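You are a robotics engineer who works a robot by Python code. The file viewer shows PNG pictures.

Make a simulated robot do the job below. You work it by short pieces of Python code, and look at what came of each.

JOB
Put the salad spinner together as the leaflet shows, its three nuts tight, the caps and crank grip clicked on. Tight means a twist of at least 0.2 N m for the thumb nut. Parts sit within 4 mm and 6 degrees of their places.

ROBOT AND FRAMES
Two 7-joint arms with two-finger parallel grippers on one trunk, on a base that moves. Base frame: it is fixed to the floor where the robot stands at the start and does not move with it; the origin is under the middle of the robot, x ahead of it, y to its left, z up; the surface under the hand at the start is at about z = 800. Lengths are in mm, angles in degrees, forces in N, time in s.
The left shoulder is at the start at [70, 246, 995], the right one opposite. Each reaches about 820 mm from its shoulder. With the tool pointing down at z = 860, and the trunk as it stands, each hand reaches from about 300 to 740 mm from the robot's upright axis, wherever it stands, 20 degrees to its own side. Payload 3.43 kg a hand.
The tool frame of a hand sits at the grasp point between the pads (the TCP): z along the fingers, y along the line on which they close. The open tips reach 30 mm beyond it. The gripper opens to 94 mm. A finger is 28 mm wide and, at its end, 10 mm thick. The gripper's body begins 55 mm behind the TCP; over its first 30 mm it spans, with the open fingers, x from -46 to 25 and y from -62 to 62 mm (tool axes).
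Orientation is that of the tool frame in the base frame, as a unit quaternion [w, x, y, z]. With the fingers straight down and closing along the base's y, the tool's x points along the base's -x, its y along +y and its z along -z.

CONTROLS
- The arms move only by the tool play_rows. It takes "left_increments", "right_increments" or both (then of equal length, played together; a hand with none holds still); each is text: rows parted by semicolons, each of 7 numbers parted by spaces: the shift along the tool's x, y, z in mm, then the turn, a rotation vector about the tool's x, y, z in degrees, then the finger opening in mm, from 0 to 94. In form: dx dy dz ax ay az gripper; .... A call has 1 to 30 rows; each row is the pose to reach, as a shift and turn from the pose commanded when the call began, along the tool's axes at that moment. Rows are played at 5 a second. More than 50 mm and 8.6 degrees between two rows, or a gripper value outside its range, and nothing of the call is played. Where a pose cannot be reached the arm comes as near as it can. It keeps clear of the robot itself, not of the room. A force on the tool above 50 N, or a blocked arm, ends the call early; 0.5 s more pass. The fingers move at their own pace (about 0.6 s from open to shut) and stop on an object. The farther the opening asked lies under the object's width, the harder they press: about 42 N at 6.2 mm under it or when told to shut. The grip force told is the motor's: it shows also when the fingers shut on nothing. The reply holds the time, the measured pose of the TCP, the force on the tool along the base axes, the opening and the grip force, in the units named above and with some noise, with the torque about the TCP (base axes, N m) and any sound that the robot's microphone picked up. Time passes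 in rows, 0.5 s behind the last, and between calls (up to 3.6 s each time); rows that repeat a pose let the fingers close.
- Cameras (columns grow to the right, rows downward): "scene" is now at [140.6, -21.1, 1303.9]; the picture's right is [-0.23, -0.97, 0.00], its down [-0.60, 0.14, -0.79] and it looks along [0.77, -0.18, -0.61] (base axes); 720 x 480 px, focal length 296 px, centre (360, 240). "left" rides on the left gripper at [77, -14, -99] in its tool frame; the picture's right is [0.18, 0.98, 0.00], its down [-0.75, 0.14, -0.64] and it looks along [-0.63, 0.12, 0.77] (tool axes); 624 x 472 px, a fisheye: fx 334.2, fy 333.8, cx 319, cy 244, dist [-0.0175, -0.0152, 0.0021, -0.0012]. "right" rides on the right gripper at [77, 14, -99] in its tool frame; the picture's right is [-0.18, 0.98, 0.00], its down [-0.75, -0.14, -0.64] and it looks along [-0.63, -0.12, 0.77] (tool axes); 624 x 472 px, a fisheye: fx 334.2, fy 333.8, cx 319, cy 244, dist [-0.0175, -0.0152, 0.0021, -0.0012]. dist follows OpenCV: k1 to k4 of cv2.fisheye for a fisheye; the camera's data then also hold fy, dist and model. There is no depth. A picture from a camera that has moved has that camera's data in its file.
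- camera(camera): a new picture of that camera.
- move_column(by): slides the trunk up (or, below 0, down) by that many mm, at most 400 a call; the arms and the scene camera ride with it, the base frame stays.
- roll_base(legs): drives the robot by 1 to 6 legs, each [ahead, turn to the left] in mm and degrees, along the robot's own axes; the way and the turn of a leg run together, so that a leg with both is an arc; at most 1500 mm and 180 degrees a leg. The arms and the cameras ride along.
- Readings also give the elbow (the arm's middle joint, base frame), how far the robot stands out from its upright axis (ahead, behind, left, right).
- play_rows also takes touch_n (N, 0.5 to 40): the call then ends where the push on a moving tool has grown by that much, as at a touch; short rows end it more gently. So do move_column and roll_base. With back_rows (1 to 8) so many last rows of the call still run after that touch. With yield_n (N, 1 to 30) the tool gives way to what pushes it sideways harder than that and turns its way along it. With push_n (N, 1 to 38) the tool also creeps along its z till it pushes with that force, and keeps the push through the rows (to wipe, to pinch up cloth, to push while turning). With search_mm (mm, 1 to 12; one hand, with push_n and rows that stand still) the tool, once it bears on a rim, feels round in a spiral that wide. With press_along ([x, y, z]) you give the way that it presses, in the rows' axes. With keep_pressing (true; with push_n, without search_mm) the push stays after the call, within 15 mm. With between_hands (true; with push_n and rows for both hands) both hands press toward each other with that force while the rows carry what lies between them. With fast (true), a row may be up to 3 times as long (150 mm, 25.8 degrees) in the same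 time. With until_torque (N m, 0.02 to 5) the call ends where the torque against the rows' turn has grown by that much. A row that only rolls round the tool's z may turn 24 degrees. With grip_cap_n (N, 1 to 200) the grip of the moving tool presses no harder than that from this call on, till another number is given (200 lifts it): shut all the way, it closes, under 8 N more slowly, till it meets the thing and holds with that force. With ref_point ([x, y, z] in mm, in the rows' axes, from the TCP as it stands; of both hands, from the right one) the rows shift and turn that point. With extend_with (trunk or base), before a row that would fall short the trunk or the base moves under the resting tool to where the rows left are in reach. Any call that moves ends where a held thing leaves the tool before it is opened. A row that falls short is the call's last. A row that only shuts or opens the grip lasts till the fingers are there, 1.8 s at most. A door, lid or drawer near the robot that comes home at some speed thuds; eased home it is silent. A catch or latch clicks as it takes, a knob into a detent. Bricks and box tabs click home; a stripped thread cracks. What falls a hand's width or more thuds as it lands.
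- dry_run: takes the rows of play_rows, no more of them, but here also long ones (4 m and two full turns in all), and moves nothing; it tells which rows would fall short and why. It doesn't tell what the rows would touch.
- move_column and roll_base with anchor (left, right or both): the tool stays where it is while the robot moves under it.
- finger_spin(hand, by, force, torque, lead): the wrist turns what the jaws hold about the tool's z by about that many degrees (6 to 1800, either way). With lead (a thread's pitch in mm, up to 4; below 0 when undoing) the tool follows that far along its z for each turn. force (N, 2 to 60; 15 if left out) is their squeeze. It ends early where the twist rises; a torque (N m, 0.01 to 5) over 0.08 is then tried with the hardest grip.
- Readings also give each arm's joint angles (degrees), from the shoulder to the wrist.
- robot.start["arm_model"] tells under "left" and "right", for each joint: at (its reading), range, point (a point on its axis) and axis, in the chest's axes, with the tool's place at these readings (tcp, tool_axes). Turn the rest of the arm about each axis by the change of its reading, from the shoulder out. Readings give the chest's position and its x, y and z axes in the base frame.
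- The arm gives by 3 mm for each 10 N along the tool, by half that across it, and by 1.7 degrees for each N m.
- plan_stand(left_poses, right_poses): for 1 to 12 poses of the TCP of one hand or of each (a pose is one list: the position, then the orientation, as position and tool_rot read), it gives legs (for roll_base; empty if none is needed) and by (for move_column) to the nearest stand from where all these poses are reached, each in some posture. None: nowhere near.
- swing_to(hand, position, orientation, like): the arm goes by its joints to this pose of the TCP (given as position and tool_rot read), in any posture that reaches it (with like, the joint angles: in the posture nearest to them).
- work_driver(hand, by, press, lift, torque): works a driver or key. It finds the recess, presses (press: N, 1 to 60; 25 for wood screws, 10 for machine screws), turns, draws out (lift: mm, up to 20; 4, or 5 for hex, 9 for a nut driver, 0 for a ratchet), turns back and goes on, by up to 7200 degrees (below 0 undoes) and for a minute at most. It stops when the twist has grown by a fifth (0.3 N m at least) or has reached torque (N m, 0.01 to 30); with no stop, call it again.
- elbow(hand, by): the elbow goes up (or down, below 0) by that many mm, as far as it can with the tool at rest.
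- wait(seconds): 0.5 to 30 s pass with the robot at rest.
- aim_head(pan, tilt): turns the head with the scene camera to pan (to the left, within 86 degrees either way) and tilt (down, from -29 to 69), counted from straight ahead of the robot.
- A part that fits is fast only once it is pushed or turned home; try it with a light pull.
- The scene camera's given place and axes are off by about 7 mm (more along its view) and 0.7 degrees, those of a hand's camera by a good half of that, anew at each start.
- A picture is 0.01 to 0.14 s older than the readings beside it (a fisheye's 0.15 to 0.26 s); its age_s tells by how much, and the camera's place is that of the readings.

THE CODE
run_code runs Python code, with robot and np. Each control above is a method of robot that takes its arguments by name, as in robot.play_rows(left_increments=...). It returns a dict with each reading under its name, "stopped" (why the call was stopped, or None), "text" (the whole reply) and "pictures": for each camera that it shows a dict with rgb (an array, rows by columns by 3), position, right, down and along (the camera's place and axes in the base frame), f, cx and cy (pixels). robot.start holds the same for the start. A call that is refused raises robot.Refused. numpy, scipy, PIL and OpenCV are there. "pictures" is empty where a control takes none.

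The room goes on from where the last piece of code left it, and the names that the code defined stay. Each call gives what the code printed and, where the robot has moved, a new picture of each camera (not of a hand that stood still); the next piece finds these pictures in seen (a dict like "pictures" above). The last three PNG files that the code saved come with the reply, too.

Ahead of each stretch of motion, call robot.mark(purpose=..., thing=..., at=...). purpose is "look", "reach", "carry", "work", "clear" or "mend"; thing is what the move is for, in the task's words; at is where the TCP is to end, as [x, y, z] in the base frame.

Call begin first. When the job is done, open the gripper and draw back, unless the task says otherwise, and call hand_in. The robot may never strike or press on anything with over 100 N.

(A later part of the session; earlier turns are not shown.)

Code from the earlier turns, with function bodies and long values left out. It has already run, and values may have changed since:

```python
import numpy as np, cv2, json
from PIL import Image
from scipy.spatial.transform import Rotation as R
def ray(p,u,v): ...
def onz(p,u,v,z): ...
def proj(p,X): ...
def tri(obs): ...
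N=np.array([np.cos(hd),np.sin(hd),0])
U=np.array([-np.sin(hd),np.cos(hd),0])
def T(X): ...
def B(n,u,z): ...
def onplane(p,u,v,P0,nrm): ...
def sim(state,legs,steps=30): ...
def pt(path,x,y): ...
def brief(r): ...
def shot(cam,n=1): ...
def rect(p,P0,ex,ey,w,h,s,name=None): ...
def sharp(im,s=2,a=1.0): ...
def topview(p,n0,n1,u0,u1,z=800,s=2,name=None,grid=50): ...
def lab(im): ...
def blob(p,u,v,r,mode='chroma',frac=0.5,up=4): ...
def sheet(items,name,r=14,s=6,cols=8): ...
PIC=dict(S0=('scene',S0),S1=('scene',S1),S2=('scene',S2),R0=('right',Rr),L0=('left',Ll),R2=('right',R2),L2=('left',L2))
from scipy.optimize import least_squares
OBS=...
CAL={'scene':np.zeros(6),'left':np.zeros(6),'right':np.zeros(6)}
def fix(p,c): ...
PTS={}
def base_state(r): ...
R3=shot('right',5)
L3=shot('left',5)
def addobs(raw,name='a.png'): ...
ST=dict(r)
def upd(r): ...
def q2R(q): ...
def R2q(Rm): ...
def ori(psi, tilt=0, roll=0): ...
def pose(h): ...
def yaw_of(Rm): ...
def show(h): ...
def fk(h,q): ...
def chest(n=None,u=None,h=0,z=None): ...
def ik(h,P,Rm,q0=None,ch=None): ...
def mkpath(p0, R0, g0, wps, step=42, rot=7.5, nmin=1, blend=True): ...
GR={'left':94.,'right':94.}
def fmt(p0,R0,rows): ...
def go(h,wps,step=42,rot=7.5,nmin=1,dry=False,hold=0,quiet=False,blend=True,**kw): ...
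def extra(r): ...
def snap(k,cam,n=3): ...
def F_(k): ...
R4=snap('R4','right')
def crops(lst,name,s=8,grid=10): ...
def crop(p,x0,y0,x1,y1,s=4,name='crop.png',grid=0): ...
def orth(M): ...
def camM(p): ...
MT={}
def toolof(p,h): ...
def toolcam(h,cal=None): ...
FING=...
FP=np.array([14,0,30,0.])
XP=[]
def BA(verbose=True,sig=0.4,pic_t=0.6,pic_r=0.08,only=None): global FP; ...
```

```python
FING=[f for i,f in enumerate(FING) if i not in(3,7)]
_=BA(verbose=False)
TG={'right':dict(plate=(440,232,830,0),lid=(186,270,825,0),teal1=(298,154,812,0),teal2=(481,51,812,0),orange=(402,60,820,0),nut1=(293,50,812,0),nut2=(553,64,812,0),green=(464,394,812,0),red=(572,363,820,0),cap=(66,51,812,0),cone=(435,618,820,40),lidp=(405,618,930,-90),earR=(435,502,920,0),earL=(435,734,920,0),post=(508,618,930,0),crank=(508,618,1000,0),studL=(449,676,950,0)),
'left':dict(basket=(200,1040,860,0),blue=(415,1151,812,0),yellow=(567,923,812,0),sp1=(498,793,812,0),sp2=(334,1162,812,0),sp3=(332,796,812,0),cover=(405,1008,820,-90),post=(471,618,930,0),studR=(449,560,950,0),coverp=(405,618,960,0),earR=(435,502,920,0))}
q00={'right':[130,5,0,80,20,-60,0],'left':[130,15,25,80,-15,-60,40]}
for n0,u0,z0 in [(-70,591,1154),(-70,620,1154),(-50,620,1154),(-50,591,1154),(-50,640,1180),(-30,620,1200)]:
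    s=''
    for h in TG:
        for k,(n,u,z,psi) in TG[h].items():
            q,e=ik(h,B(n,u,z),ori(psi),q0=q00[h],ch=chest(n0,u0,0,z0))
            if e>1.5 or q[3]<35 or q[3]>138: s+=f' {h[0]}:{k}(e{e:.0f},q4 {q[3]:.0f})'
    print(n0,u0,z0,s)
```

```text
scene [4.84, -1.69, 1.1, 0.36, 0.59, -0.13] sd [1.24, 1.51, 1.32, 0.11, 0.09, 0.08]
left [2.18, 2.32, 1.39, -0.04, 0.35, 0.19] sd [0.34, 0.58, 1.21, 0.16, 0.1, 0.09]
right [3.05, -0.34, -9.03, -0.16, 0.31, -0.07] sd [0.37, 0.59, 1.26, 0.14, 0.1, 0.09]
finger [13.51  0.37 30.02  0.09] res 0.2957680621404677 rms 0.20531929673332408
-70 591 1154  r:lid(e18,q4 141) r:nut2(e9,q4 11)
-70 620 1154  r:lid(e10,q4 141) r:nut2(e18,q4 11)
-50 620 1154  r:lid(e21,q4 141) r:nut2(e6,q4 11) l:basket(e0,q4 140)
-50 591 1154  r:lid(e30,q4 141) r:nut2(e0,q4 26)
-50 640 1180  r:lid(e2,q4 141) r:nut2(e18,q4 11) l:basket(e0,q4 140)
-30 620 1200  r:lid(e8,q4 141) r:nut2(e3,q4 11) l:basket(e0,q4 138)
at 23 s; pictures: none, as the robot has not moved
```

```python
from scipy.ndimage import map_coordinates, gaussian_filter
def circ(n,u,z,r,ang): 
    a=np.radians(ang); return B(n,u,z)+r*(np.cos(a)[:,None]*N+np.sin(a)[:,None]*U)
def edgepts(p,c,ang,w=3,sign=0,ch=None,sm=0.6,minq=0.0):
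    im=p.get('_lab')
    if im is None: im=lab(p['rgb'])*[0.6,1,1]
    if ch is not None: im=ch(np.asarray(p['rgb']).astype(float))[...,None]
    im=gaussian_filter(im,(sm,sm,0))
    a=proj(p,circ(*c,ang)); t=proj(p,circ(*c,ang+0.5))-a; t/=np.linalg.norm(t,axis=1)[:,None]; nn=np.stack([t[:,1],-t[:,0]],1)
    cen=proj(p,B(*c[:3])); nn*=np.sign(np.sum(nn*(a-cen),1))[:,None]
    s=np.arange(-w-1,w+1.01,0.25); Q=a[:,None]+s[None,:,None]*nn[:,None]
    V=np.stack([map_coordinates(im[...,k],[Q[...,1],Q[...,0]],order=3,mode='nearest') for k in range(im.shape[2])],-1)
    G=V[:,4:]-V[:,:-4]; s2=s[2:-2]; g=np.linalg.norm(G,axis=2) if sign==0 else sign*G[...,0]
    out=[];q=[]
    for i in range(len(a)):
        j=int(np.argmax(g[i]))
        if 0<j<len(s2)-1 and g[i,j]>0 and 1<a[i,0]<im.shape[1]-2 and 1<a[i,1]<im.shape[0]-2:
            d=(g[i,j-1]-g[i,j+1])/(2*(g[i,j-1]-2*g[i,j]+g[i,j+1])-1e-9); out.append(a[i]+nn[i]*(s2[j]+0.25*d)); q.append(g[i,j])
    out=np.array(out);q=np.array(q); return out[q>=minq*np.median(q)]
def rays(p,uv): return np.array([ray(p,*x) for x in uv])
def fitc(views,c0,free='nur',w=3,it=3,sign=0,ch=None,name=None,s=8,minq=0.3,verbose=True):
    # views: list of (pic, arcs) ; arcs: list of (a0,a1) degrees from +n toward +u
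    c=np.array(c0,float); fi=['nuzr'.index(k) for k in free]
    for k in range(it):
        E=[]
        for p,arcs in views:
            ang=np.concatenate([np.arange(a,b,4.) for a,b in (arcs or [(0,360)])]); e=edgepts(p,c,ang,w if k==0 else max(1.5,w/2),sign,ch,minq=minq); E.append((p,e,rays(p,e)))
        def f(x):
            cc=c.copy(); cc[fi]=x; res=[]
            for p,e,d in E:
                o=np.array(p['position']); t=(cc[2]-o[2])/d[:,2]; X=o+d*t[:,None]; C=B(*cc[:3]); v=X-C; rr=np.linalg.norm(v,axis=1); Y=C+v*(cc[3]/rr)[:,None]
                res.append(np.sign(rr-cc[3])*np.linalg.norm(np.atleast_2d(proj(p,Y))-e,axis=1))
            return np.concatenate(res)
        so=least_squares(f,c[fi],loss='cauchy',f_scale=0.3); c[fi]=so.x
    if verbose: print('circle',c.round(2),'mad px %.2f'%np.median(np.abs(so.fun)),'n',len(so.fun))
    if name: draw([(p,[c],e) for p,e,d in E],name,s)
    return c
def draw(views,name,s=8,m=10,size=None):
    ims=[]
    for v in views:
        p,cs=v[0],v[1]; e=v[2] if len(v)>2 else None
        A=[proj(p,circ(*c,np.arange(0,360,10.))) for c in cs]; al=np.vstack(A); x0,y0=np.maximum(np.floor(al.min(0)-m),0).astype(int); x1,y1=np.ceil(al.max(0)+m).astype(int)
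        ss=min(s,(size or (1400//len(views)))/(x1-x0),900/(y1-y0)); im=crop(p,x0,y0,x1,y1,ss,None,10 if ss>4 else 20)
        for a,col in zip(A,[(255,0,255),(0,255,255),(0,255,0),(255,255,0),(255,0,0),(0,0,255)]*5):
            for q in a: cv2.circle(im,tuple(int(round(x*16)) for x in((q-[x0,y0]+.5)*ss-.5)),20,col,-1,cv2.LINE_AA,4)
        if e is not None:
            for q in e: cv2.circle(im,tuple(int(round(x*16)) for x in((q-[x0,y0]+.5)*ss-.5)),12,(0,255,0),-1,cv2.LINE_AA,4)
        ims.append(im)
    H=max(i.shape[0] for i in ims); Image.fromarray(np.hstack([np.pad(i,((0,H-i.shape[0]),(0,4),(0,0))) for i in ims])).save(name)
fl=fitc([(F_('R4'),[(-60,60),(120,240)]+[(60,75),(105,120)]),(F_('R3'),None),(F_('S3'),[(-40,90)])],(207,97,781,18),'nuzr',name='a.png')
ho=fitc([(F_('R4'),None),(F_('R3'),None),(F_('S3'),None)],(207,97,801,4),'nuzr',w=2,name='b.png',s=14)
draw([(F_('R4'),[fl,ho,(ho[0],ho[1],799,9),(ho[0],ho[1],783,9)]),(F_('S0'),[fl,ho,(ho[0],ho[1],799,9),(ho[0],ho[1],783,9)]),(F_('S1'),[fl,ho])],'c.png',14)
```

```text
circle [206.58  97.71 781.3   18.39] mad px 0.42 n 166
circle [206.53  97.65 801.92   4.23] mad px 0.11 n 235
at 23 s; pictures: a.png, b.png, c.png
```

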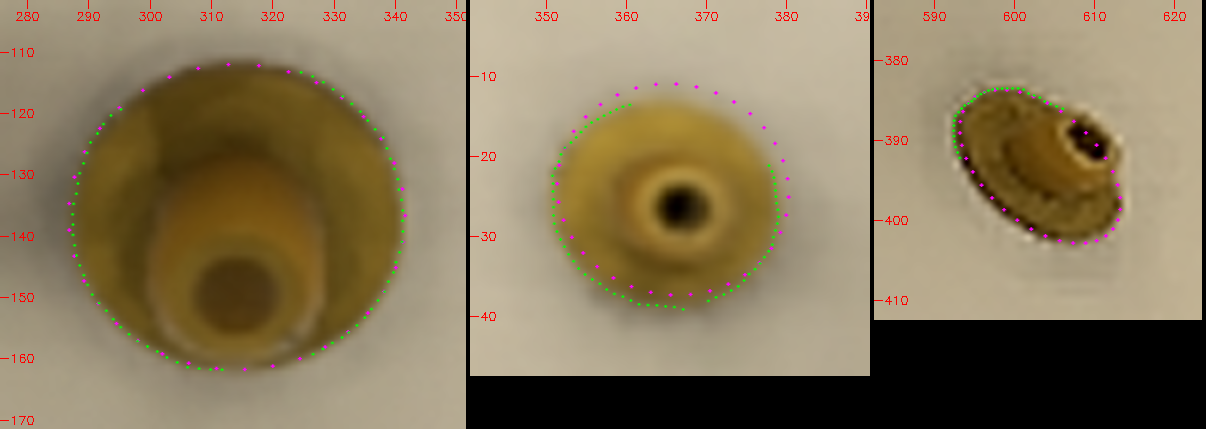

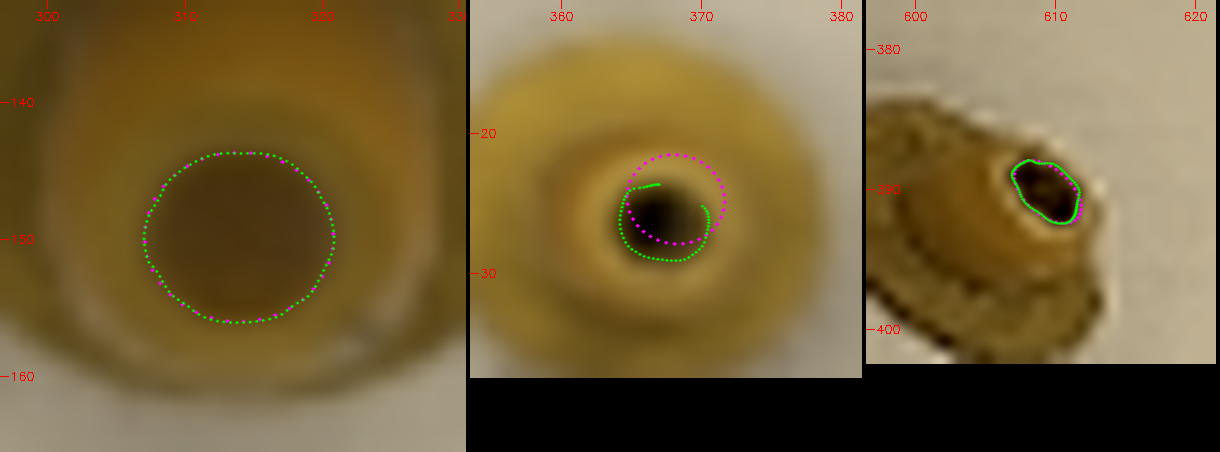

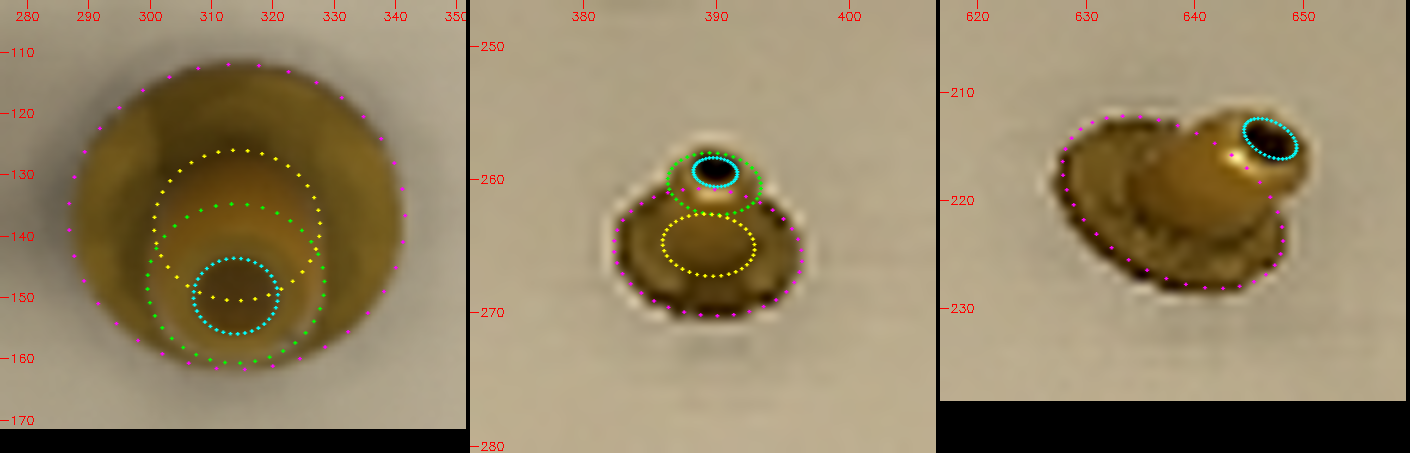

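```python
CP={'left':None,'right':None}
def upd(r,moved=('left','right')):
    for k,v in r.items():
        if k not in('pictures',): ST[k]=v
    for h in moved: CP[h]=None
    return r
def pose(h):
    if CP[h] is not None: return CP[h]
    return np.array(ST[h+'_position'],float),q2R(ST[h+'_tool_rot'])
def snap(k,cam,n=3):
    p=shot(cam,n); p['st']={a:ST[a] for a in ST if a not in('text','arm_model')}; PIC[k]=(cam,p)
    if cam!='scene':
        CP[cam]=toolof(p,cam); P_,Rm=CP[cam]; z=Rm.as_matrix()[:,2]
        print(k,'tool by cam',T(P_),'yaw %.2f'%yaw_of(Rm),'lean %.2f %.2f'%(np.degrees(np.arcsin(z@N)),np.degrees(np.arcsin(z@U))))
    return fix(p,cam)
CP['right']=toolof(R4,'right'); print(T(CP['right'][0]))
r=go('right',[(B(206.6,97.6,816.5),ori(88),42)],step=30)
print(r['pictures'].keys())
p=snap('R5','right')
ho2=fitc([(F_('R4'),None),(p,None)],ho,'nuzr',w=4,name='b.png',s=10)
ho3=fitc([(p,None)],ho2,'nur',w=2)
P_,Rm=pose('right'); print('in tool',Rm.inv().apply(B(*ho3[:3])-P_))
```

```text
[207.48  96.95 886.05]
right T [208.44  95.43 816.1 ] yaw 87.9 lean(n,u) 0.26 0.01 open 42.2 grip 0.1 F(n,u,z) [ 0.42 -0.16  0.1 ] Tq [-0.03, 0.01, 0.0] t 24.0 stop: None
   > right joints allow a turn about the tool's z of: [340.0, -110.0]
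dict_keys([])
R5 tool by cam [208.43  95.27 815.57] yaw 87.92 lean 0.36 -0.10
circle [207.13 100.05 796.41   4.36] mad px 0.12 n 144
circle [208.43  99.59 796.41   4.36] mad px 0.08 n 90
in tool [-4.34  0.28 19.16]
at 24 s; pictures: scene, right, b.png
```

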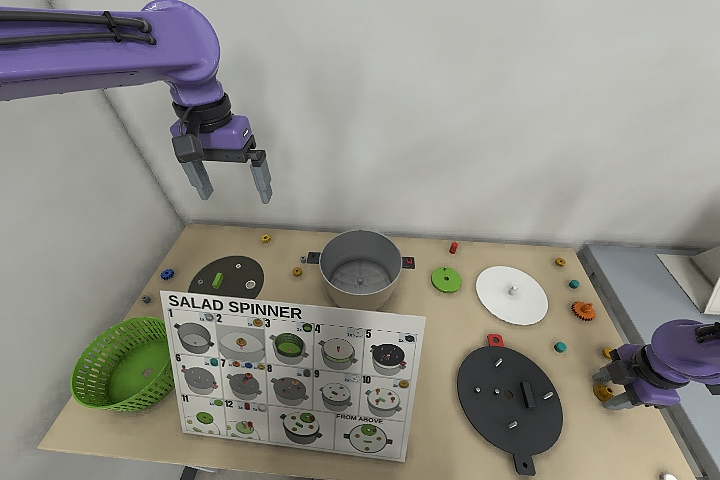

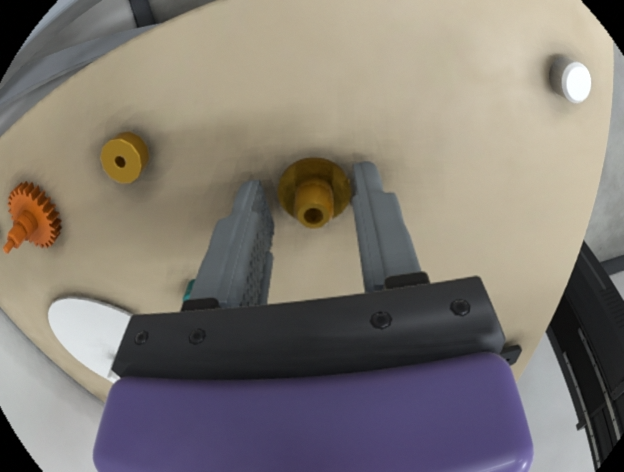

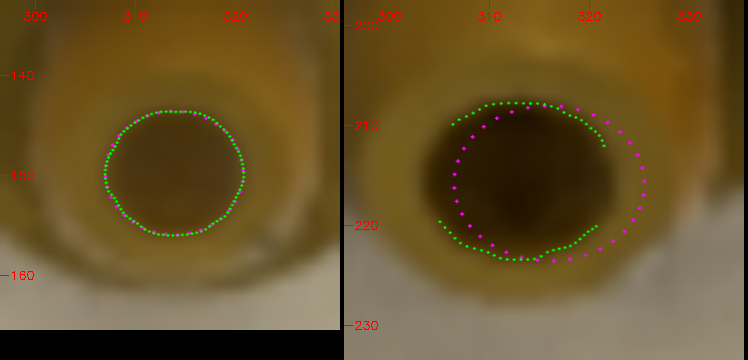

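```python
q=seen['right']; print({a:b for a,b in q.items() if a in('position','along','age_s')}, T(toolof(q,'right')[0]))
c=robot.camera(camera='right'); print(c['text'],c['taken']); q2=c['pictures']['right']; print(q2['position'],q2['age_s'],PIC['R5'][1]['position'],PIC['R5'][1]['age_s'])
for x in (q,q2,PIC['R5'][1]): print(blob(x,313,215.5,13,'dark'),blob(x,119.5,161,9,'dark'))
```

```text
{'position': array([ 615. , -286. ,  914.9]), 'along': array([ 0.53,  0.36, -0.77]), 'age_s': 0.19} [208.43  95.27 815.57]
taken 
[ 615.  -286.   914.9] 0.19 [ 615.  -286.   914.9] 0.19
(312.9333830210108, 215.31179017603634) (119.83701836048617, 161.3494310835273)
(312.9411446576373, 215.31841375094055) (119.83909214092141, 161.35506194347658)
(312.92314893818735, 215.31037874478574) (119.8309772785954, 161.3519558481797)
at 24 s; pictures: none, as the robot has not moved
```

```python
def rel(h,rows,quiet=False,**kw):
    s='; '.join(' '.join('%.2f'%x for x in r_) for r_ in rows)
    r=upd(robot.play_rows(**{h+'_increments':s},**kw),moved=(h,)); GR[h]=rows[-1][6]
    if not quiet: show(h); extra(r)
    return r
def grip(h,g,n=2,**kw): return rel(h,[[0,0,0,0,0,0,g]]*n,**kw)
r=grip('right',0,1)
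p=snap('R6','right'); crop(p,270,140,360,240,8,'a.png',10)
print(blob(p,119.5,161,9,'dark'),blob(PIC['R5'][1],576,82,24,'light'),blob(p,576,82,24,'light'))
```

```text
right T [208.53  95.64 816.2 ] yaw 87.9 lean(n,u) 0.26 0.01 open 16.2 grip 41.2 F(n,u,z) [-0.3  -0.27  1.5 ] Tq [0.0, 0.07, 0.0] t 24.6 stop: None
   > right joints allow a turn about the tool's z of: [340.0, -110.0]
R6 tool by cam [208.53  95.52 815.74] yaw 87.94 lean 0.35 -0.12
(118.63873248248248, 160.33183183183183) (578.1529318114358, 81.61365322863541) (578.6045318070296, 80.86786324264975)
at 25 s; pictures: scene, right, a.png
```

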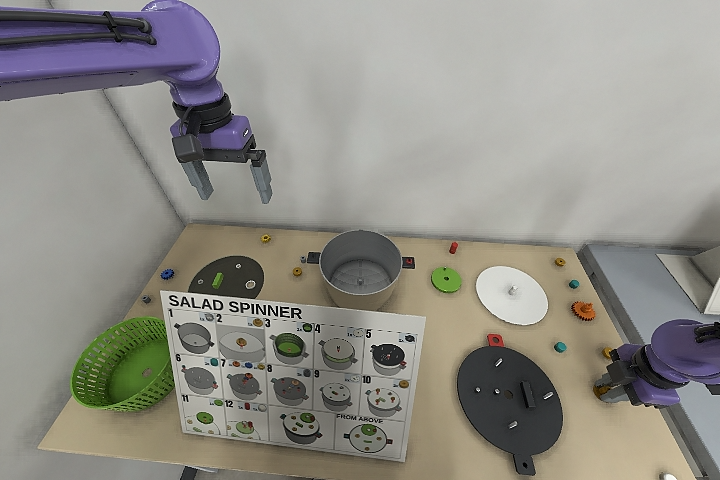

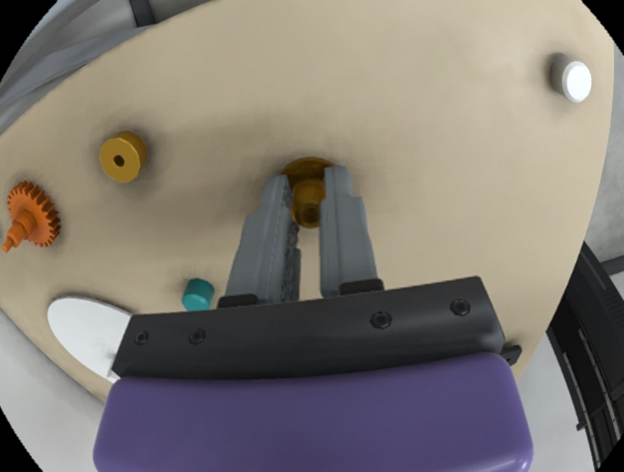

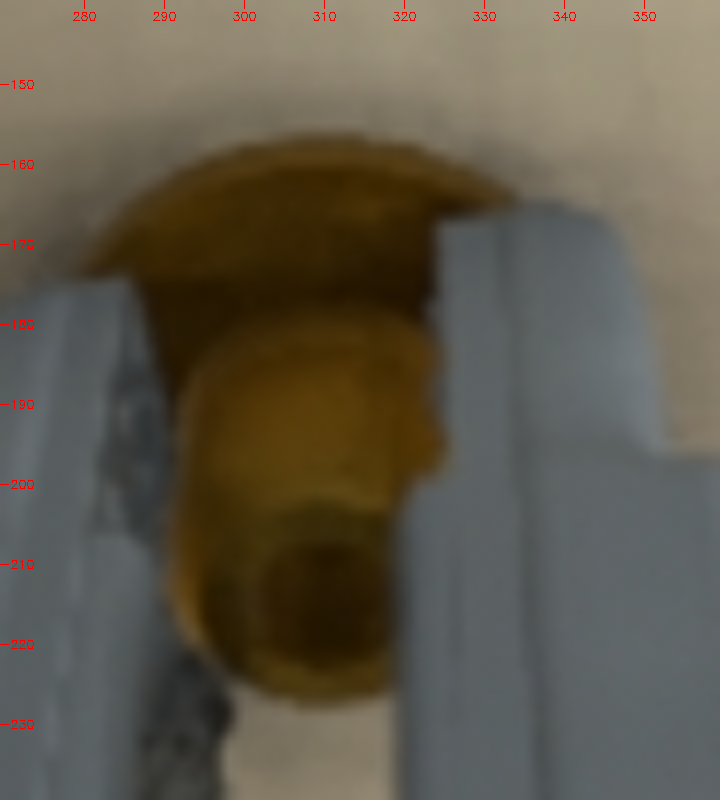

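```python
addobs([('nut1h','R6',118.6,160.3,9,'dark'),('cap','R6',578.6,81,24,'light'),('teal1','R6',198.5,294,19,'chroma')],'a.png')
OBS[:]=[o for o in OBS if o[:2]!=('teal1','R6')]
_=BA(only=['cFR','conetop','nut1','nut1h','teal1','cap'])
p=F_('R6'); P_,Rm=pose('right')
for z in(800,802,804):
    h_=fitc([(p,[(-30,250)])],(208.5,97.5,z,4.2),'nur',w=2,verbose=False); print(z,h_,Rm.inv().apply(B(*h_[:3])-P_))
for z in(779,781,783):
    h_=fitc([(p,[(-125,-55)])],(208.5,97.5,z,18),'nu',w=2.5,verbose=False); print(z,h_,Rm.inv().apply(B(*h_[:3])-P_))
rim=fitc([(F_('L3'),[(-180,20),(100,180)]),(F_('S3'),None)],(436,618,880,97),'nuzr',w=6,sign=0,name='b.png',s=5)
```

```text
scene [5.17, -1.2, 1.64, 0.37, 0.59, -0.14] sd [1.23, 1.5, 1.28, 0.11, 0.09, 0.08]
left [2.15, 2.25, 2.0, -0.04, 0.35, 0.19] sd [0.33, 0.58, 1.14, 0.15, 0.1, 0.09]
right [3.16, -0.37, -8.38, -0.15, 0.27, -0.08] sd [0.36, 0.58, 1.17, 0.14, 0.1, 0.09]
finger [13.45  0.19 30.01  0.05] res 0.2785521057264191 rms 0.20502530403476293
cFR [ 24.5  -4.3 777.1] sd [0.9 0.8 1.8] maxres 0.4
cap [ 66.8  50.8 789.7] sd [0.6 0.6 1.2] maxres 0.3
conetop [207.5  97.1 800.6] sd [0.7 0.5 1.5] maxres 0.3
nut1 [293.3  50.  785.6] sd [0.7 0.6 1.4] maxres 0.9
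nut1h [292.8  49.4 792.1] sd [0.8 0.6 1.5] maxres 0.3
teal1 [298.4 154.3 786.2] sd [0.8 0.6 1.3] maxres 0.3
800 [209.06  97.11 800.     4.29] [-1.63 -0.37 15.74]
802 [209.27  98.11 802.     4.56] [-2.65 -0.55 13.74]
804 [209.08  96.9  804.     4.29] [-1.42 -0.43 11.74]
779 [209.01  96.06 779.    18.  ] [-0.63 -0.24 36.74]
781 [209.9   96.91 781.    18.  ] [-1.51 -1.11 34.75]
783 [209.69  95.98 783.    18.  ] [-0.56 -0.94 32.75]
circle [431.59 625.06 886.2   98.99] mad px 0.30 n 155
at 25 s; pictures: a.png, b.png
```

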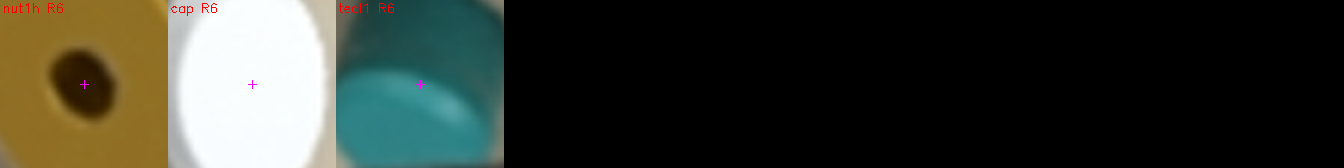

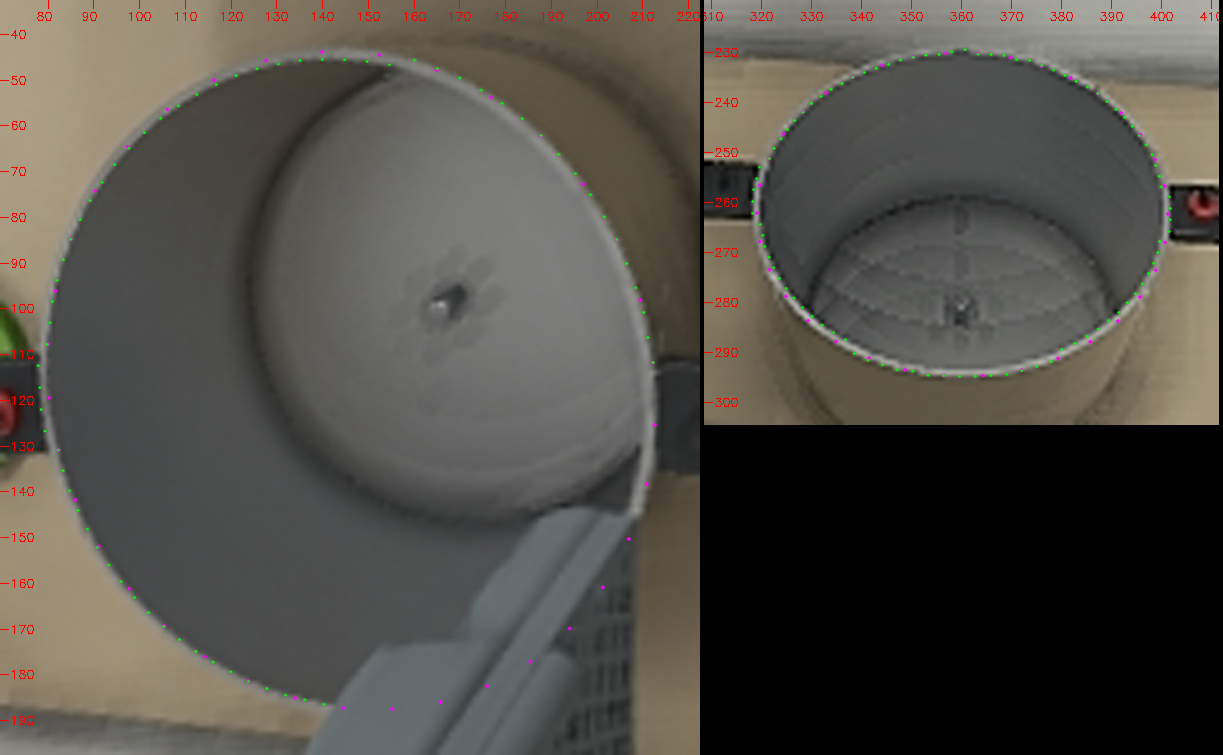

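```python
tc=toolcam('right')
for z in(13,15,17): print('hole',z,onz(tc,310,214.6,z),onz(tc,310,207,z),onz(tc,310,222.3,z))
for z in(35,37): print('flange',z,onz(tc,310,156.2,z),onz(tc,279,174.5,z),onz(tc,335,165,z))
robot.mark(purpose='carry',thing='pivot cone',at=list(B(432,625,822)))
r=go('right',[(B(210,100,870),ori(88)),(B(240,250,965),ori(65))])
r=upd(robot.roll_base(legs=[[90,0]])); print(base_state(r),r['stopped']); extra(r); show('right')
wp=[(B(405,560,968),ori(45)),(B(432,625,935),ori(35)),(B(432,625,890),ori(35))]
r=go('right',wp,dry=True)
if 'every row is in reach' in r['text']:
    r=go('right',wp,hold=1); p=snap('R7','right'); crop(p,220,60,400,240,5,'a.png',10)
```

```text
hole 13 [ 0.68  0.02 13.  ] [ 4.57  0.8  13.  ] [-3.38 -0.79 13.  ]
hole 15 [-0.69 -0.29 15.  ] [ 3.27  0.5  15.  ] [-4.82 -1.12 15.  ]
hole 17 [-2.05 -0.6  17.  ] [ 1.96  0.2  17.  ] [-6.25 -1.45 17.  ]
flange 35 [18.01  3.03 35.  ] [ 11.41 -13.32  35.  ] [11.42 13.6  35.  ]
flange 37 [17.11  2.81 37.  ] [ 10.41 -13.78  37.  ] [10.42 13.53 37.  ]
right T [238.76 250.52 964.5 ] yaw 65.0 lean(n,u) -0.30 -0.21 open 16.2 grip 42.3 F(n,u,z) [-0.42  0.02 -0.7 ] Tq [-0.04, -0.01, -0.02] t 26.8 stop: None
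   > right joints allow a turn about the tool's z of: [130.0, -170.0]
(np.float64(-62.01550401068175), np.float64(589.8383568930569), np.float64(0.06832290645267274)) None
right T [329.19 251.14 964.3 ] yaw 65.0 lean(n,u) -0.20 -0.28 open 16.2 grip 41.7 F(n,u,z) [ 1.27 -0.06 -0.2 ] Tq [0.01, 0.01, -0.03] t 28.8 stop: None
12 every row is in reach
right T [429.19 624.3  891.7 ] yaw 35.0 lean(n,u) -0.07 0.09 open 16.2 grip 42.7 F(n,u,z) [ 0.61  0.96 -0.4 ] Tq [0.0, 0.0, -0.02] t 31.9 stop: None
   > right joints allow a turn about the tool's z of: [30.0, -240.0]
R7 tool by cam [430.26 626.66 891.24] yaw 35.02 lean -0.12 0.15
at 32 s; pictures: scene, right, left, a.png
```

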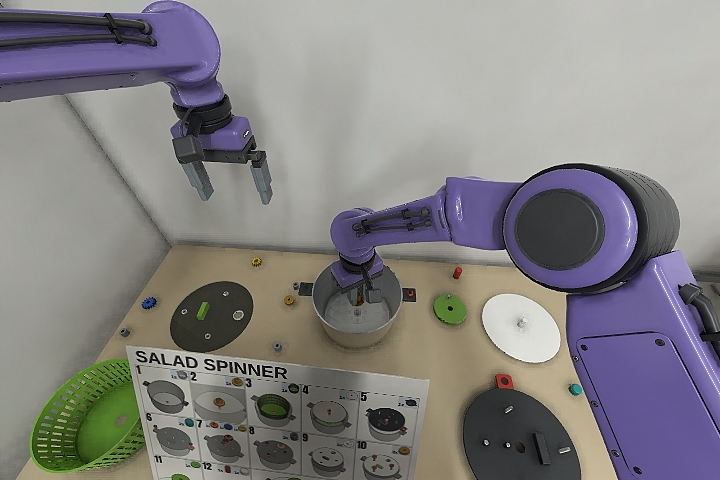

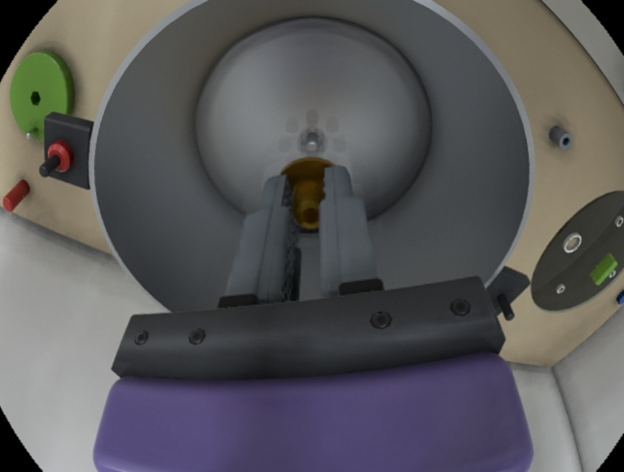

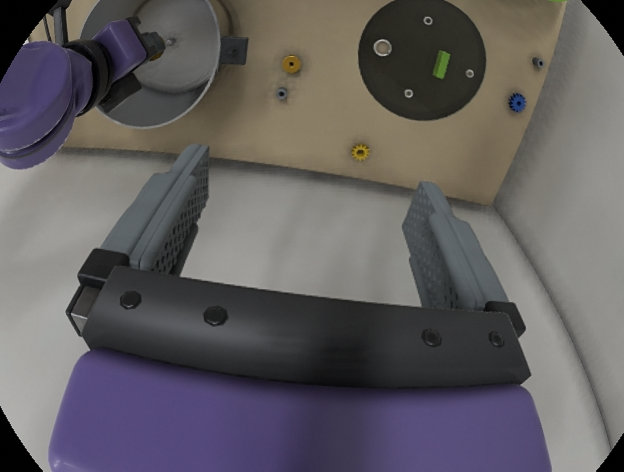

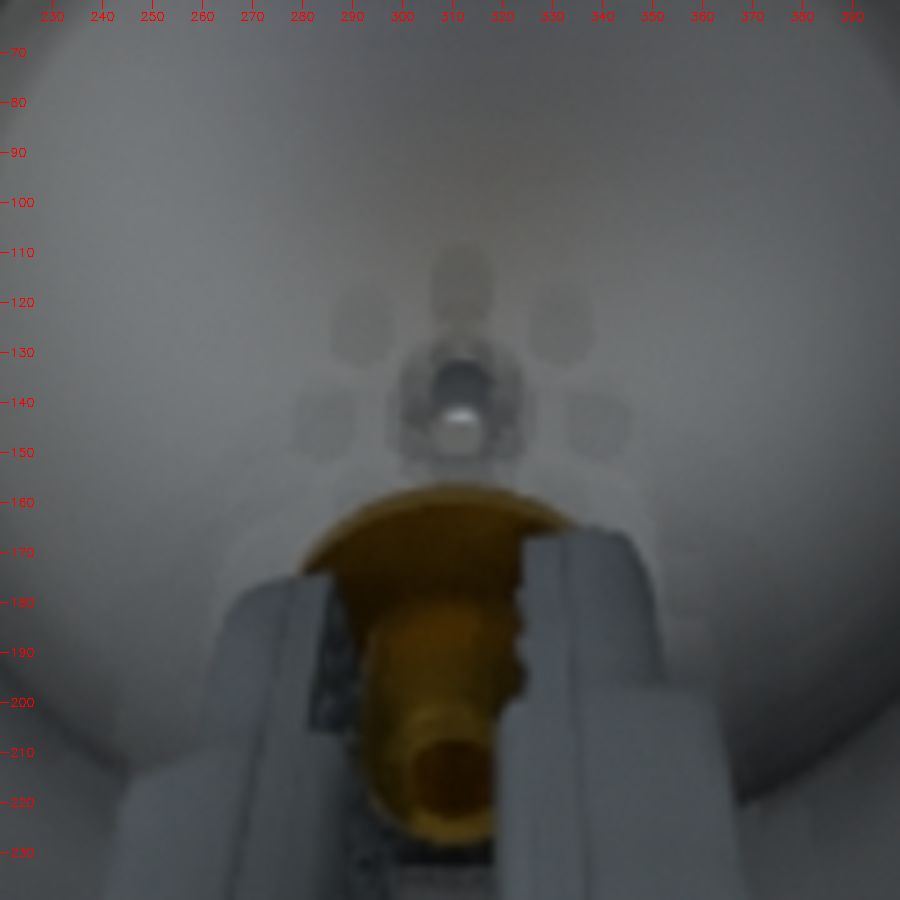

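```python
p=F_('R7'); L4=snap('L4','left'); S4=snap('S4','scene'); show('left')
crops([(p,30,105,70,80),(p,480,255,60,75)],'a.png',10)
crops([(L4,150,20,40,40),(L4,215,30,40,40),(S4,340,295,35,35),(S4,295,275,30,30),(S4,395,280,30,30)],'b.png',8)
crop(p,15,45,75,145,8,'c.png',10);
```

```text
L4 tool by cam [ 449.19  831.58 1153.02] yaw 0.01 lean 0.10 -0.05
left T [ 449.19  831.58 1153.02] yaw 0.0 lean(n,u) 0.10 -0.05 open 94.1 grip 0.1 F(n,u,z) [ 0.55 -0.45 -0.6 ] Tq [0.01, -0.02, 0.0] t 31.9 stop: None
at 32 s; pictures: a.png, b.png, c.png
```

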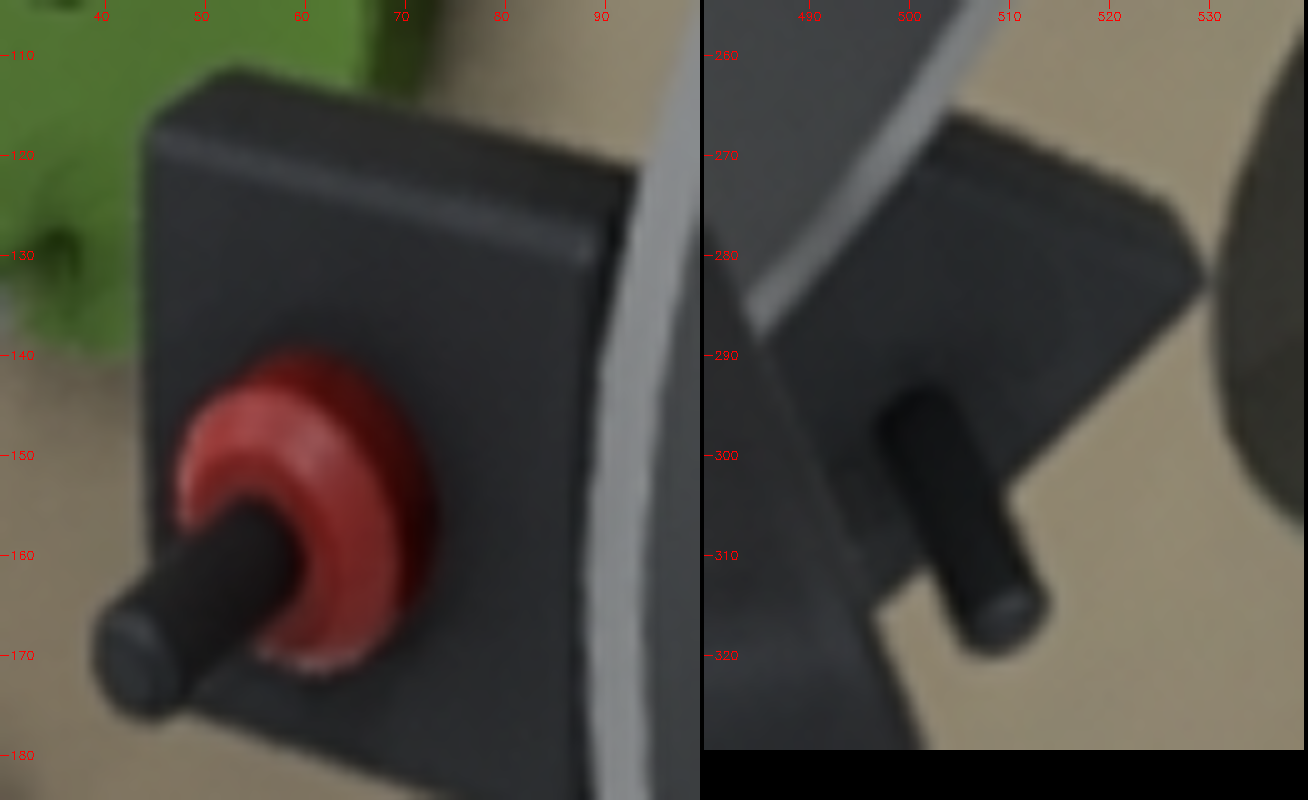

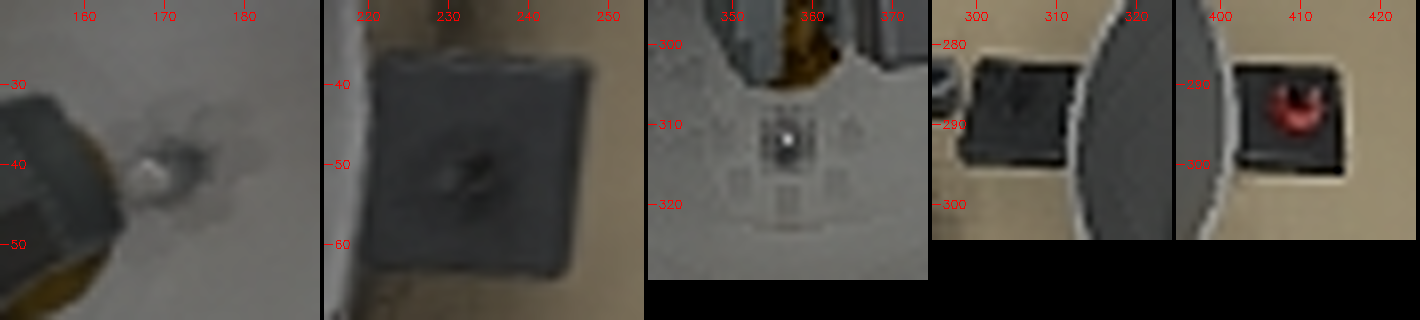

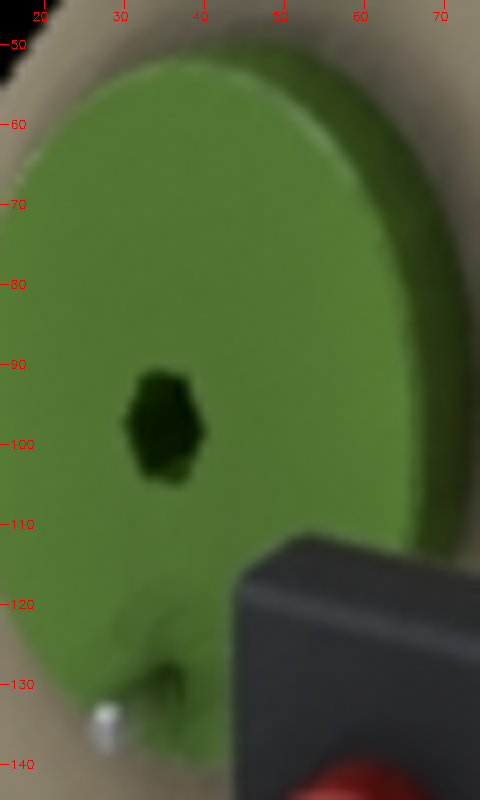

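```python
addobs([('ghole','R7',35,98,11,'dark'),('ghole','S4',449.5,309,5,'dark'),('red','R7',16,195,19,'chroma'),('red','S4',457,272,9,'chroma'),('cvB','R7',572,242.5,14,'light'),('cvB','L4',382,47,13,'light'),('cvB','S4',238,315,8,'light'),
('cvF','R7',561,289,7,'light'),('cvF','L4',409,93,8,'light'),('cvF','S4',226,293,5,'light'),('cvN','R7',619.5,221.5,7,'light'),('cvN','L4',428,20.5,8,'light'),('cvN','S4',207,335,5,'light'),('cvN','L3',411,76,8,'light'),('cvL','L4',470,73.5,8,'light'),('cvL','S4',186,312,5,'light'),
('nut3','L4',291,64,13,'all'),('nut3','S4',289,300,8,'all'),('yellow','L4',360,152,13,'all'),('yellow','S4',256,262,8,'all'),('blue','L4',517,102,13,'chroma'),('blue','S4',149,303,10,'chroma'),('sp2','L4',538,63,9,'chroma'),('sp2','S4',124,332,8,'chroma'),
('sp3','R7',559.5,136.5,16,'chroma'),('sp3','L3',291.5,42.5,10,'chroma'),('sp3','S4',277,346,6,'chroma'),('sp1','L4',282,94,10,'chroma'),
('rtab','S4',504,381,11,'chroma'),('pintop','R7',311.5,146,0,None),('pintop','L4',167.8,41.8,0,None),('pintop','L3',165.8,99.6,0,None),('pegL','R7',509.5,315.5,0,None),('pegL','L4',232,52,0,None),('pegR','R7',43,170.8,0,None)])
OBS[:]=[o for o in OBS if o[:2]!=('rtab','S4')]
_=BA()
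```

```text
scene [5.36, -1.25, 1.24, 0.37, 0.57, -0.15] sd [1.13, 1.42, 1.22, 0.1, 0.08, 0.07]
left [1.99, 2.34, 1.55, -0.02, 0.42, 0.18] sd [0.3, 0.54, 1.11, 0.12, 0.09, 0.07]
right [3.46, -0.55, -8.85, -0.22, 0.18, -0.1] sd [0.32, 0.57, 1.13, 0.13, 0.09, 0.07]
finger [13.51  0.33 30.02  0.07] res 0.3135248490135609 rms 0.2050033213739668
blue [ 413.6 1150.9  786.3] sd [1.9 1.2 2.4] maxres 0.2
cFL [  21.9 1196.9  771.6] sd [4.  2.5 4.6] maxres 0.2
cFR [ 24.5  -4.5 777.3] sd [0.9 0.8 1.8] maxres 0.5
cap [ 66.9  50.7 789.8] sd [0.6 0.6 1.1] maxres 0.3
conetop [207.5  96.9 800.7] sd [0.7 0.5 1.4] maxres 0.3
cvB [402.9 916.1 783.2] sd [1.  0.7 1.6] maxres 1.3
cvF [459.3 970.3 783.6] sd [1.3 0.8 1.8] maxres 0.2
cvL [ 399.8 1053.5  782.7] sd [1.7 1.1 2.8] maxres 1.0
cvN [344.  967.9 783.4] sd [1.  0.9 1.7] maxres 0.1
ghole [464.9 394.9 789.8] sd [0.8 0.7 1.3] maxres 0.2
green [464.4 394.1 785.2] sd [1.2 0.8 1.5] maxres 0.3
lfL [ 63.9 931.2 786.3] sd [1.7 1.  2.5] maxres 0.4
lfR [ 56.5 513.9 782.9] sd [0.9 0.7 1.4] maxres 0.2
lfTR [ 206.   510.2 1043.4] sd [1.7 1.  1.6] maxres 0.1
nut1 [293.4  49.8 785.7] sd [0.7 0.6 1.4] maxres 0.8
nut1h [292.9  49.2 792.1] sd [0.8 0.6 1.5] maxres 0.3
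nut2 [554.5  64.1 785.4] sd [1.  1.2 1.8] maxres 0.1
nut3 [452.8 800.3 786.1] sd [1.1 0.8 2.3] maxres 0.3
pegL [427.6 742.3 903.3] sd [0.9 0.6 1.3] maxres 0.4
pintop [430.3 625.8 801.7] sd [0.8 0.7 1.8] maxres 0.5
red [573.3 363.1 796.1] sd [0.8 0.8 1.4] maxres 0.3
rtab [301.6 300.6 788.3] sd [1.  0.8 1.4] maxres 0.2
sp1 [497.2 793.3 786.6] sd [1.2 1.  2.9] maxres 0.2
sp2 [ 332.8 1161.7  789. ] sd [1.8 1.4 2.6] maxres 0.2
sp3 [332.  796.7 789.2] sd [0.8 0.7 1.5] maxres 0.3
tabhole [ 69.2 300.4 789.7] sd [0.8 0.7 1.3] maxres 0.9
teal1 [298.6 154.1 786.3] sd [0.7 0.6 1.3] maxres 0.3
teal2 [481.4  51.7 785.9] sd [0.9 0.9 1.5] maxres 0.4
yellow [567.5 924.1 784.1] sd [2.1 1.  3.1] maxres 0.1
at 32 s; pictures: a.png
```

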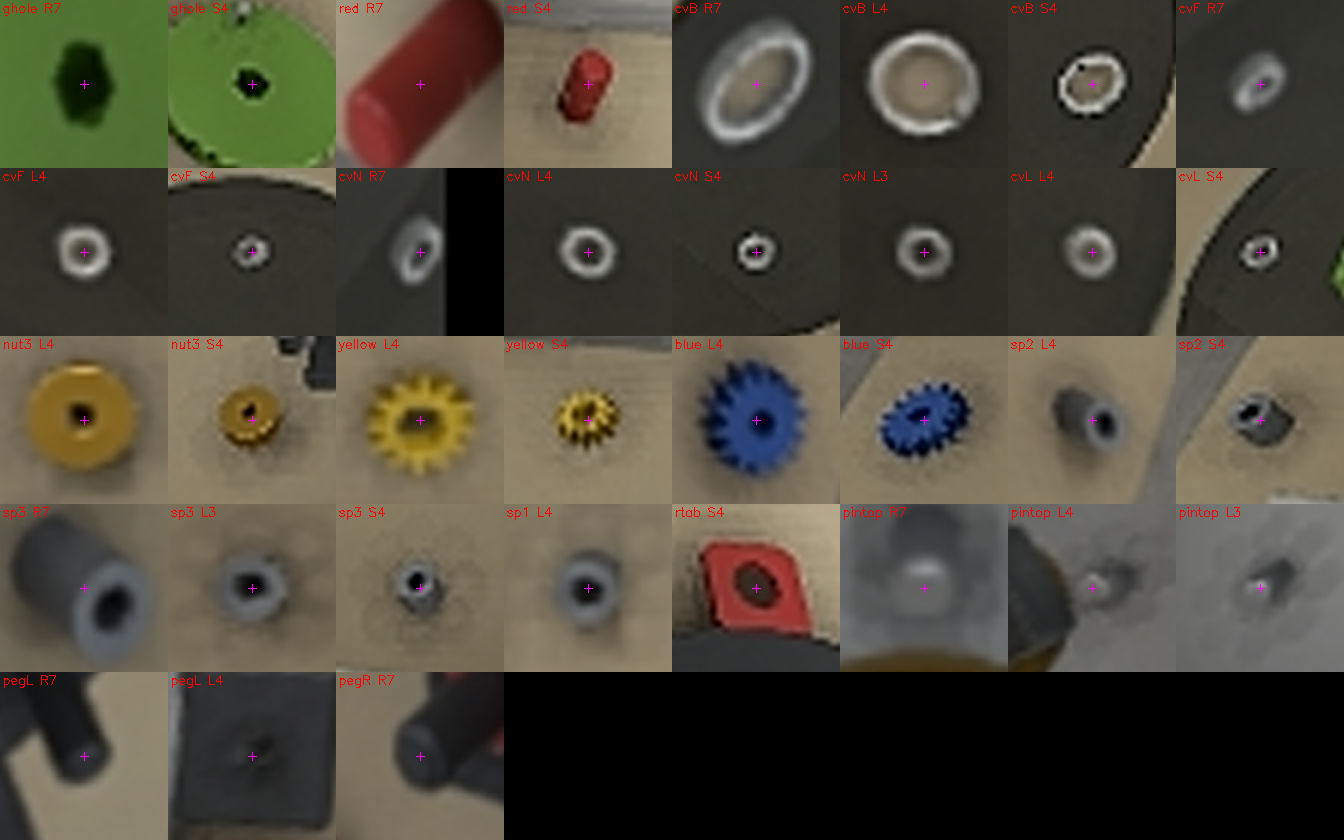

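```python
p=F_('R7'); P_,Rm=pose('right'); print(T(P_))
for z in(799,801,803): X=onz(p,311.5,146,z); print('top',T(X),Rm.inv().apply(X-P_))
for z in(782,784): X=onz(p,311.7,137,z); print('base',T(X),Rm.inv().apply(X-P_), T(onz(p,311.7,131.5,z)),T(onz(p,306,138,z)),T(onz(p,317.7,138,z)))
for z in(884,886,888):
    c=fitc([(p,[(-95,-15),(95,150),(-150,-100)])],(430,626,z,99),'nur',w=8,sign=-1,ch=lambda a:a[...,2]-0.5*a[...,0],name='a.png',s=2)
print(T(onz(p,43,170.8,903.3)),T(onz(p,509.5,315.5,903.3)))
tc=toolcam('right')
for z in(13,15,17): print('hole',z,onz(tc,310,215.3,z))
for z in(35,37): print('flange',z,onz(tc,310,156.2,z),onz(tc,279,174.5,z),onz(tc,335,165,z))
```

```text
[430.26 626.66 891.24]
top [431.37 626.59 799.  ] [-0.89 -1.01 92.23]
top [430.57 626.27 801.  ] [-0.05 -0.8  90.24]
top [429.77 625.95 803.  ] [ 0.79 -0.6  88.24]
base [431.85 626.67 782.  ] [ -1.33  -1.27 109.23] [428.1 625.  782. ] [434.12 623.42 782.  ] [430.85 630.71 782.  ]
base [431.11 626.38 784.  ] [ -0.55  -1.08 107.23] [427.39 624.72 784.  ] [433.36 623.15 784.  ] [430.12 630.38 784.  ]
circle [434.83 628.17 884.   105.17] mad px 0.11 n 36
circle [433.37 627.58 886.   103.31] mad px 0.11 n 36
circle [431.91 626.99 888.   101.45] mad px 0.10 n 36
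[434.78 510.   903.3 ] [427.6  742.58 903.3 ]
hole 13 [ 0.36  0.   13.  ]
hole 15 [-1.02 -0.31 15.  ]
hole 17 [-2.39 -0.63 17.  ]
flange 35 [18.13  3.08 35.  ] [ 11.5  -13.33  35.  ] [11.51 13.67 35.  ]
flange 37 [17.22  2.86 37.  ] [ 10.49 -13.78  37.  ] [10.51 13.6  37.  ]
at 32 s; pictures: a.png
```

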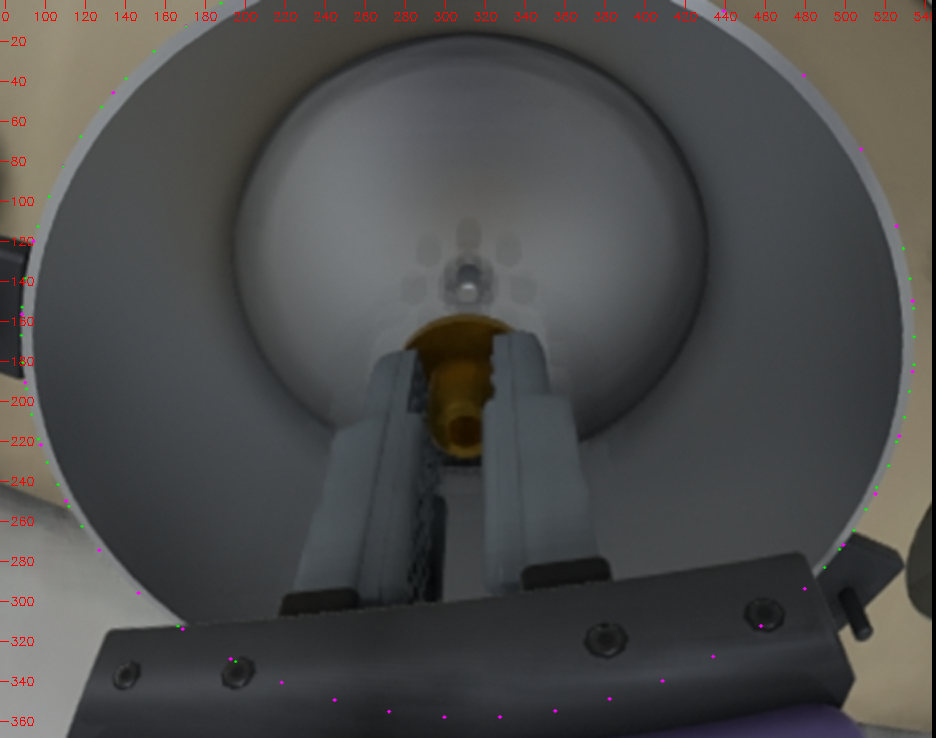

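```python
BOWL=np.array([431.2,626.4]); ZT=779.
r=rel('right',[[-0.2,-0.6,14,0,0,0,0],[-0.3,-1,36,0,0,0,0],[-0.3,-1,47,0,0,0,0]])
p=snap('R8','right')
r=rel('right',[[0,0,z,0,0,0,0] for z in(5,10,14,18,21,24,27)],touch_n=5)
p=snap('R9','right'); crop(p,220,100,400,260,5,'a.png',10);
```

```text
right T [430.39 624.31 843.3 ] yaw 35.0 lean(n,u) -0.14 0.18 open 16.2 grip 42.2 F(n,u,z) [-1.23 -0.58  0.  ] Tq [0.01, 0.02, 0.01] t 33.0 stop: None
   > right joints allow a turn about the tool's z of: [40.0, -230.0]
R8 tool by cam [429.63 624.65 844.27] yaw 34.97 lean 0.01 0.11
right T [431.31 624.34 820.6 ] yaw 35.1 lean(n,u) -0.07 0.09 open 16.2 grip 41.9 F(n,u,z) [0.36 0.05 0.3 ] Tq [0.02, 0.03, 0.03] t 35.1 stop: stopped in row 7 (right hand): the force on the tool changed by as much as was asked; the commanded pose now lies on the row's line, as far along as the tool got
   > right joints allow a turn about the tool's z of: [40.0, -230.0]
   > stopped in row 7 (right hand): the force on the tool changed by as much as was asked; the commanded pose now lies on the row's line, as far along as the tool got
R9 tool by cam [431.67 624.68 821.8 ] yaw 35.00 lean -0.12 0.08
at 35 s; pictures: scene, right, a.png
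```

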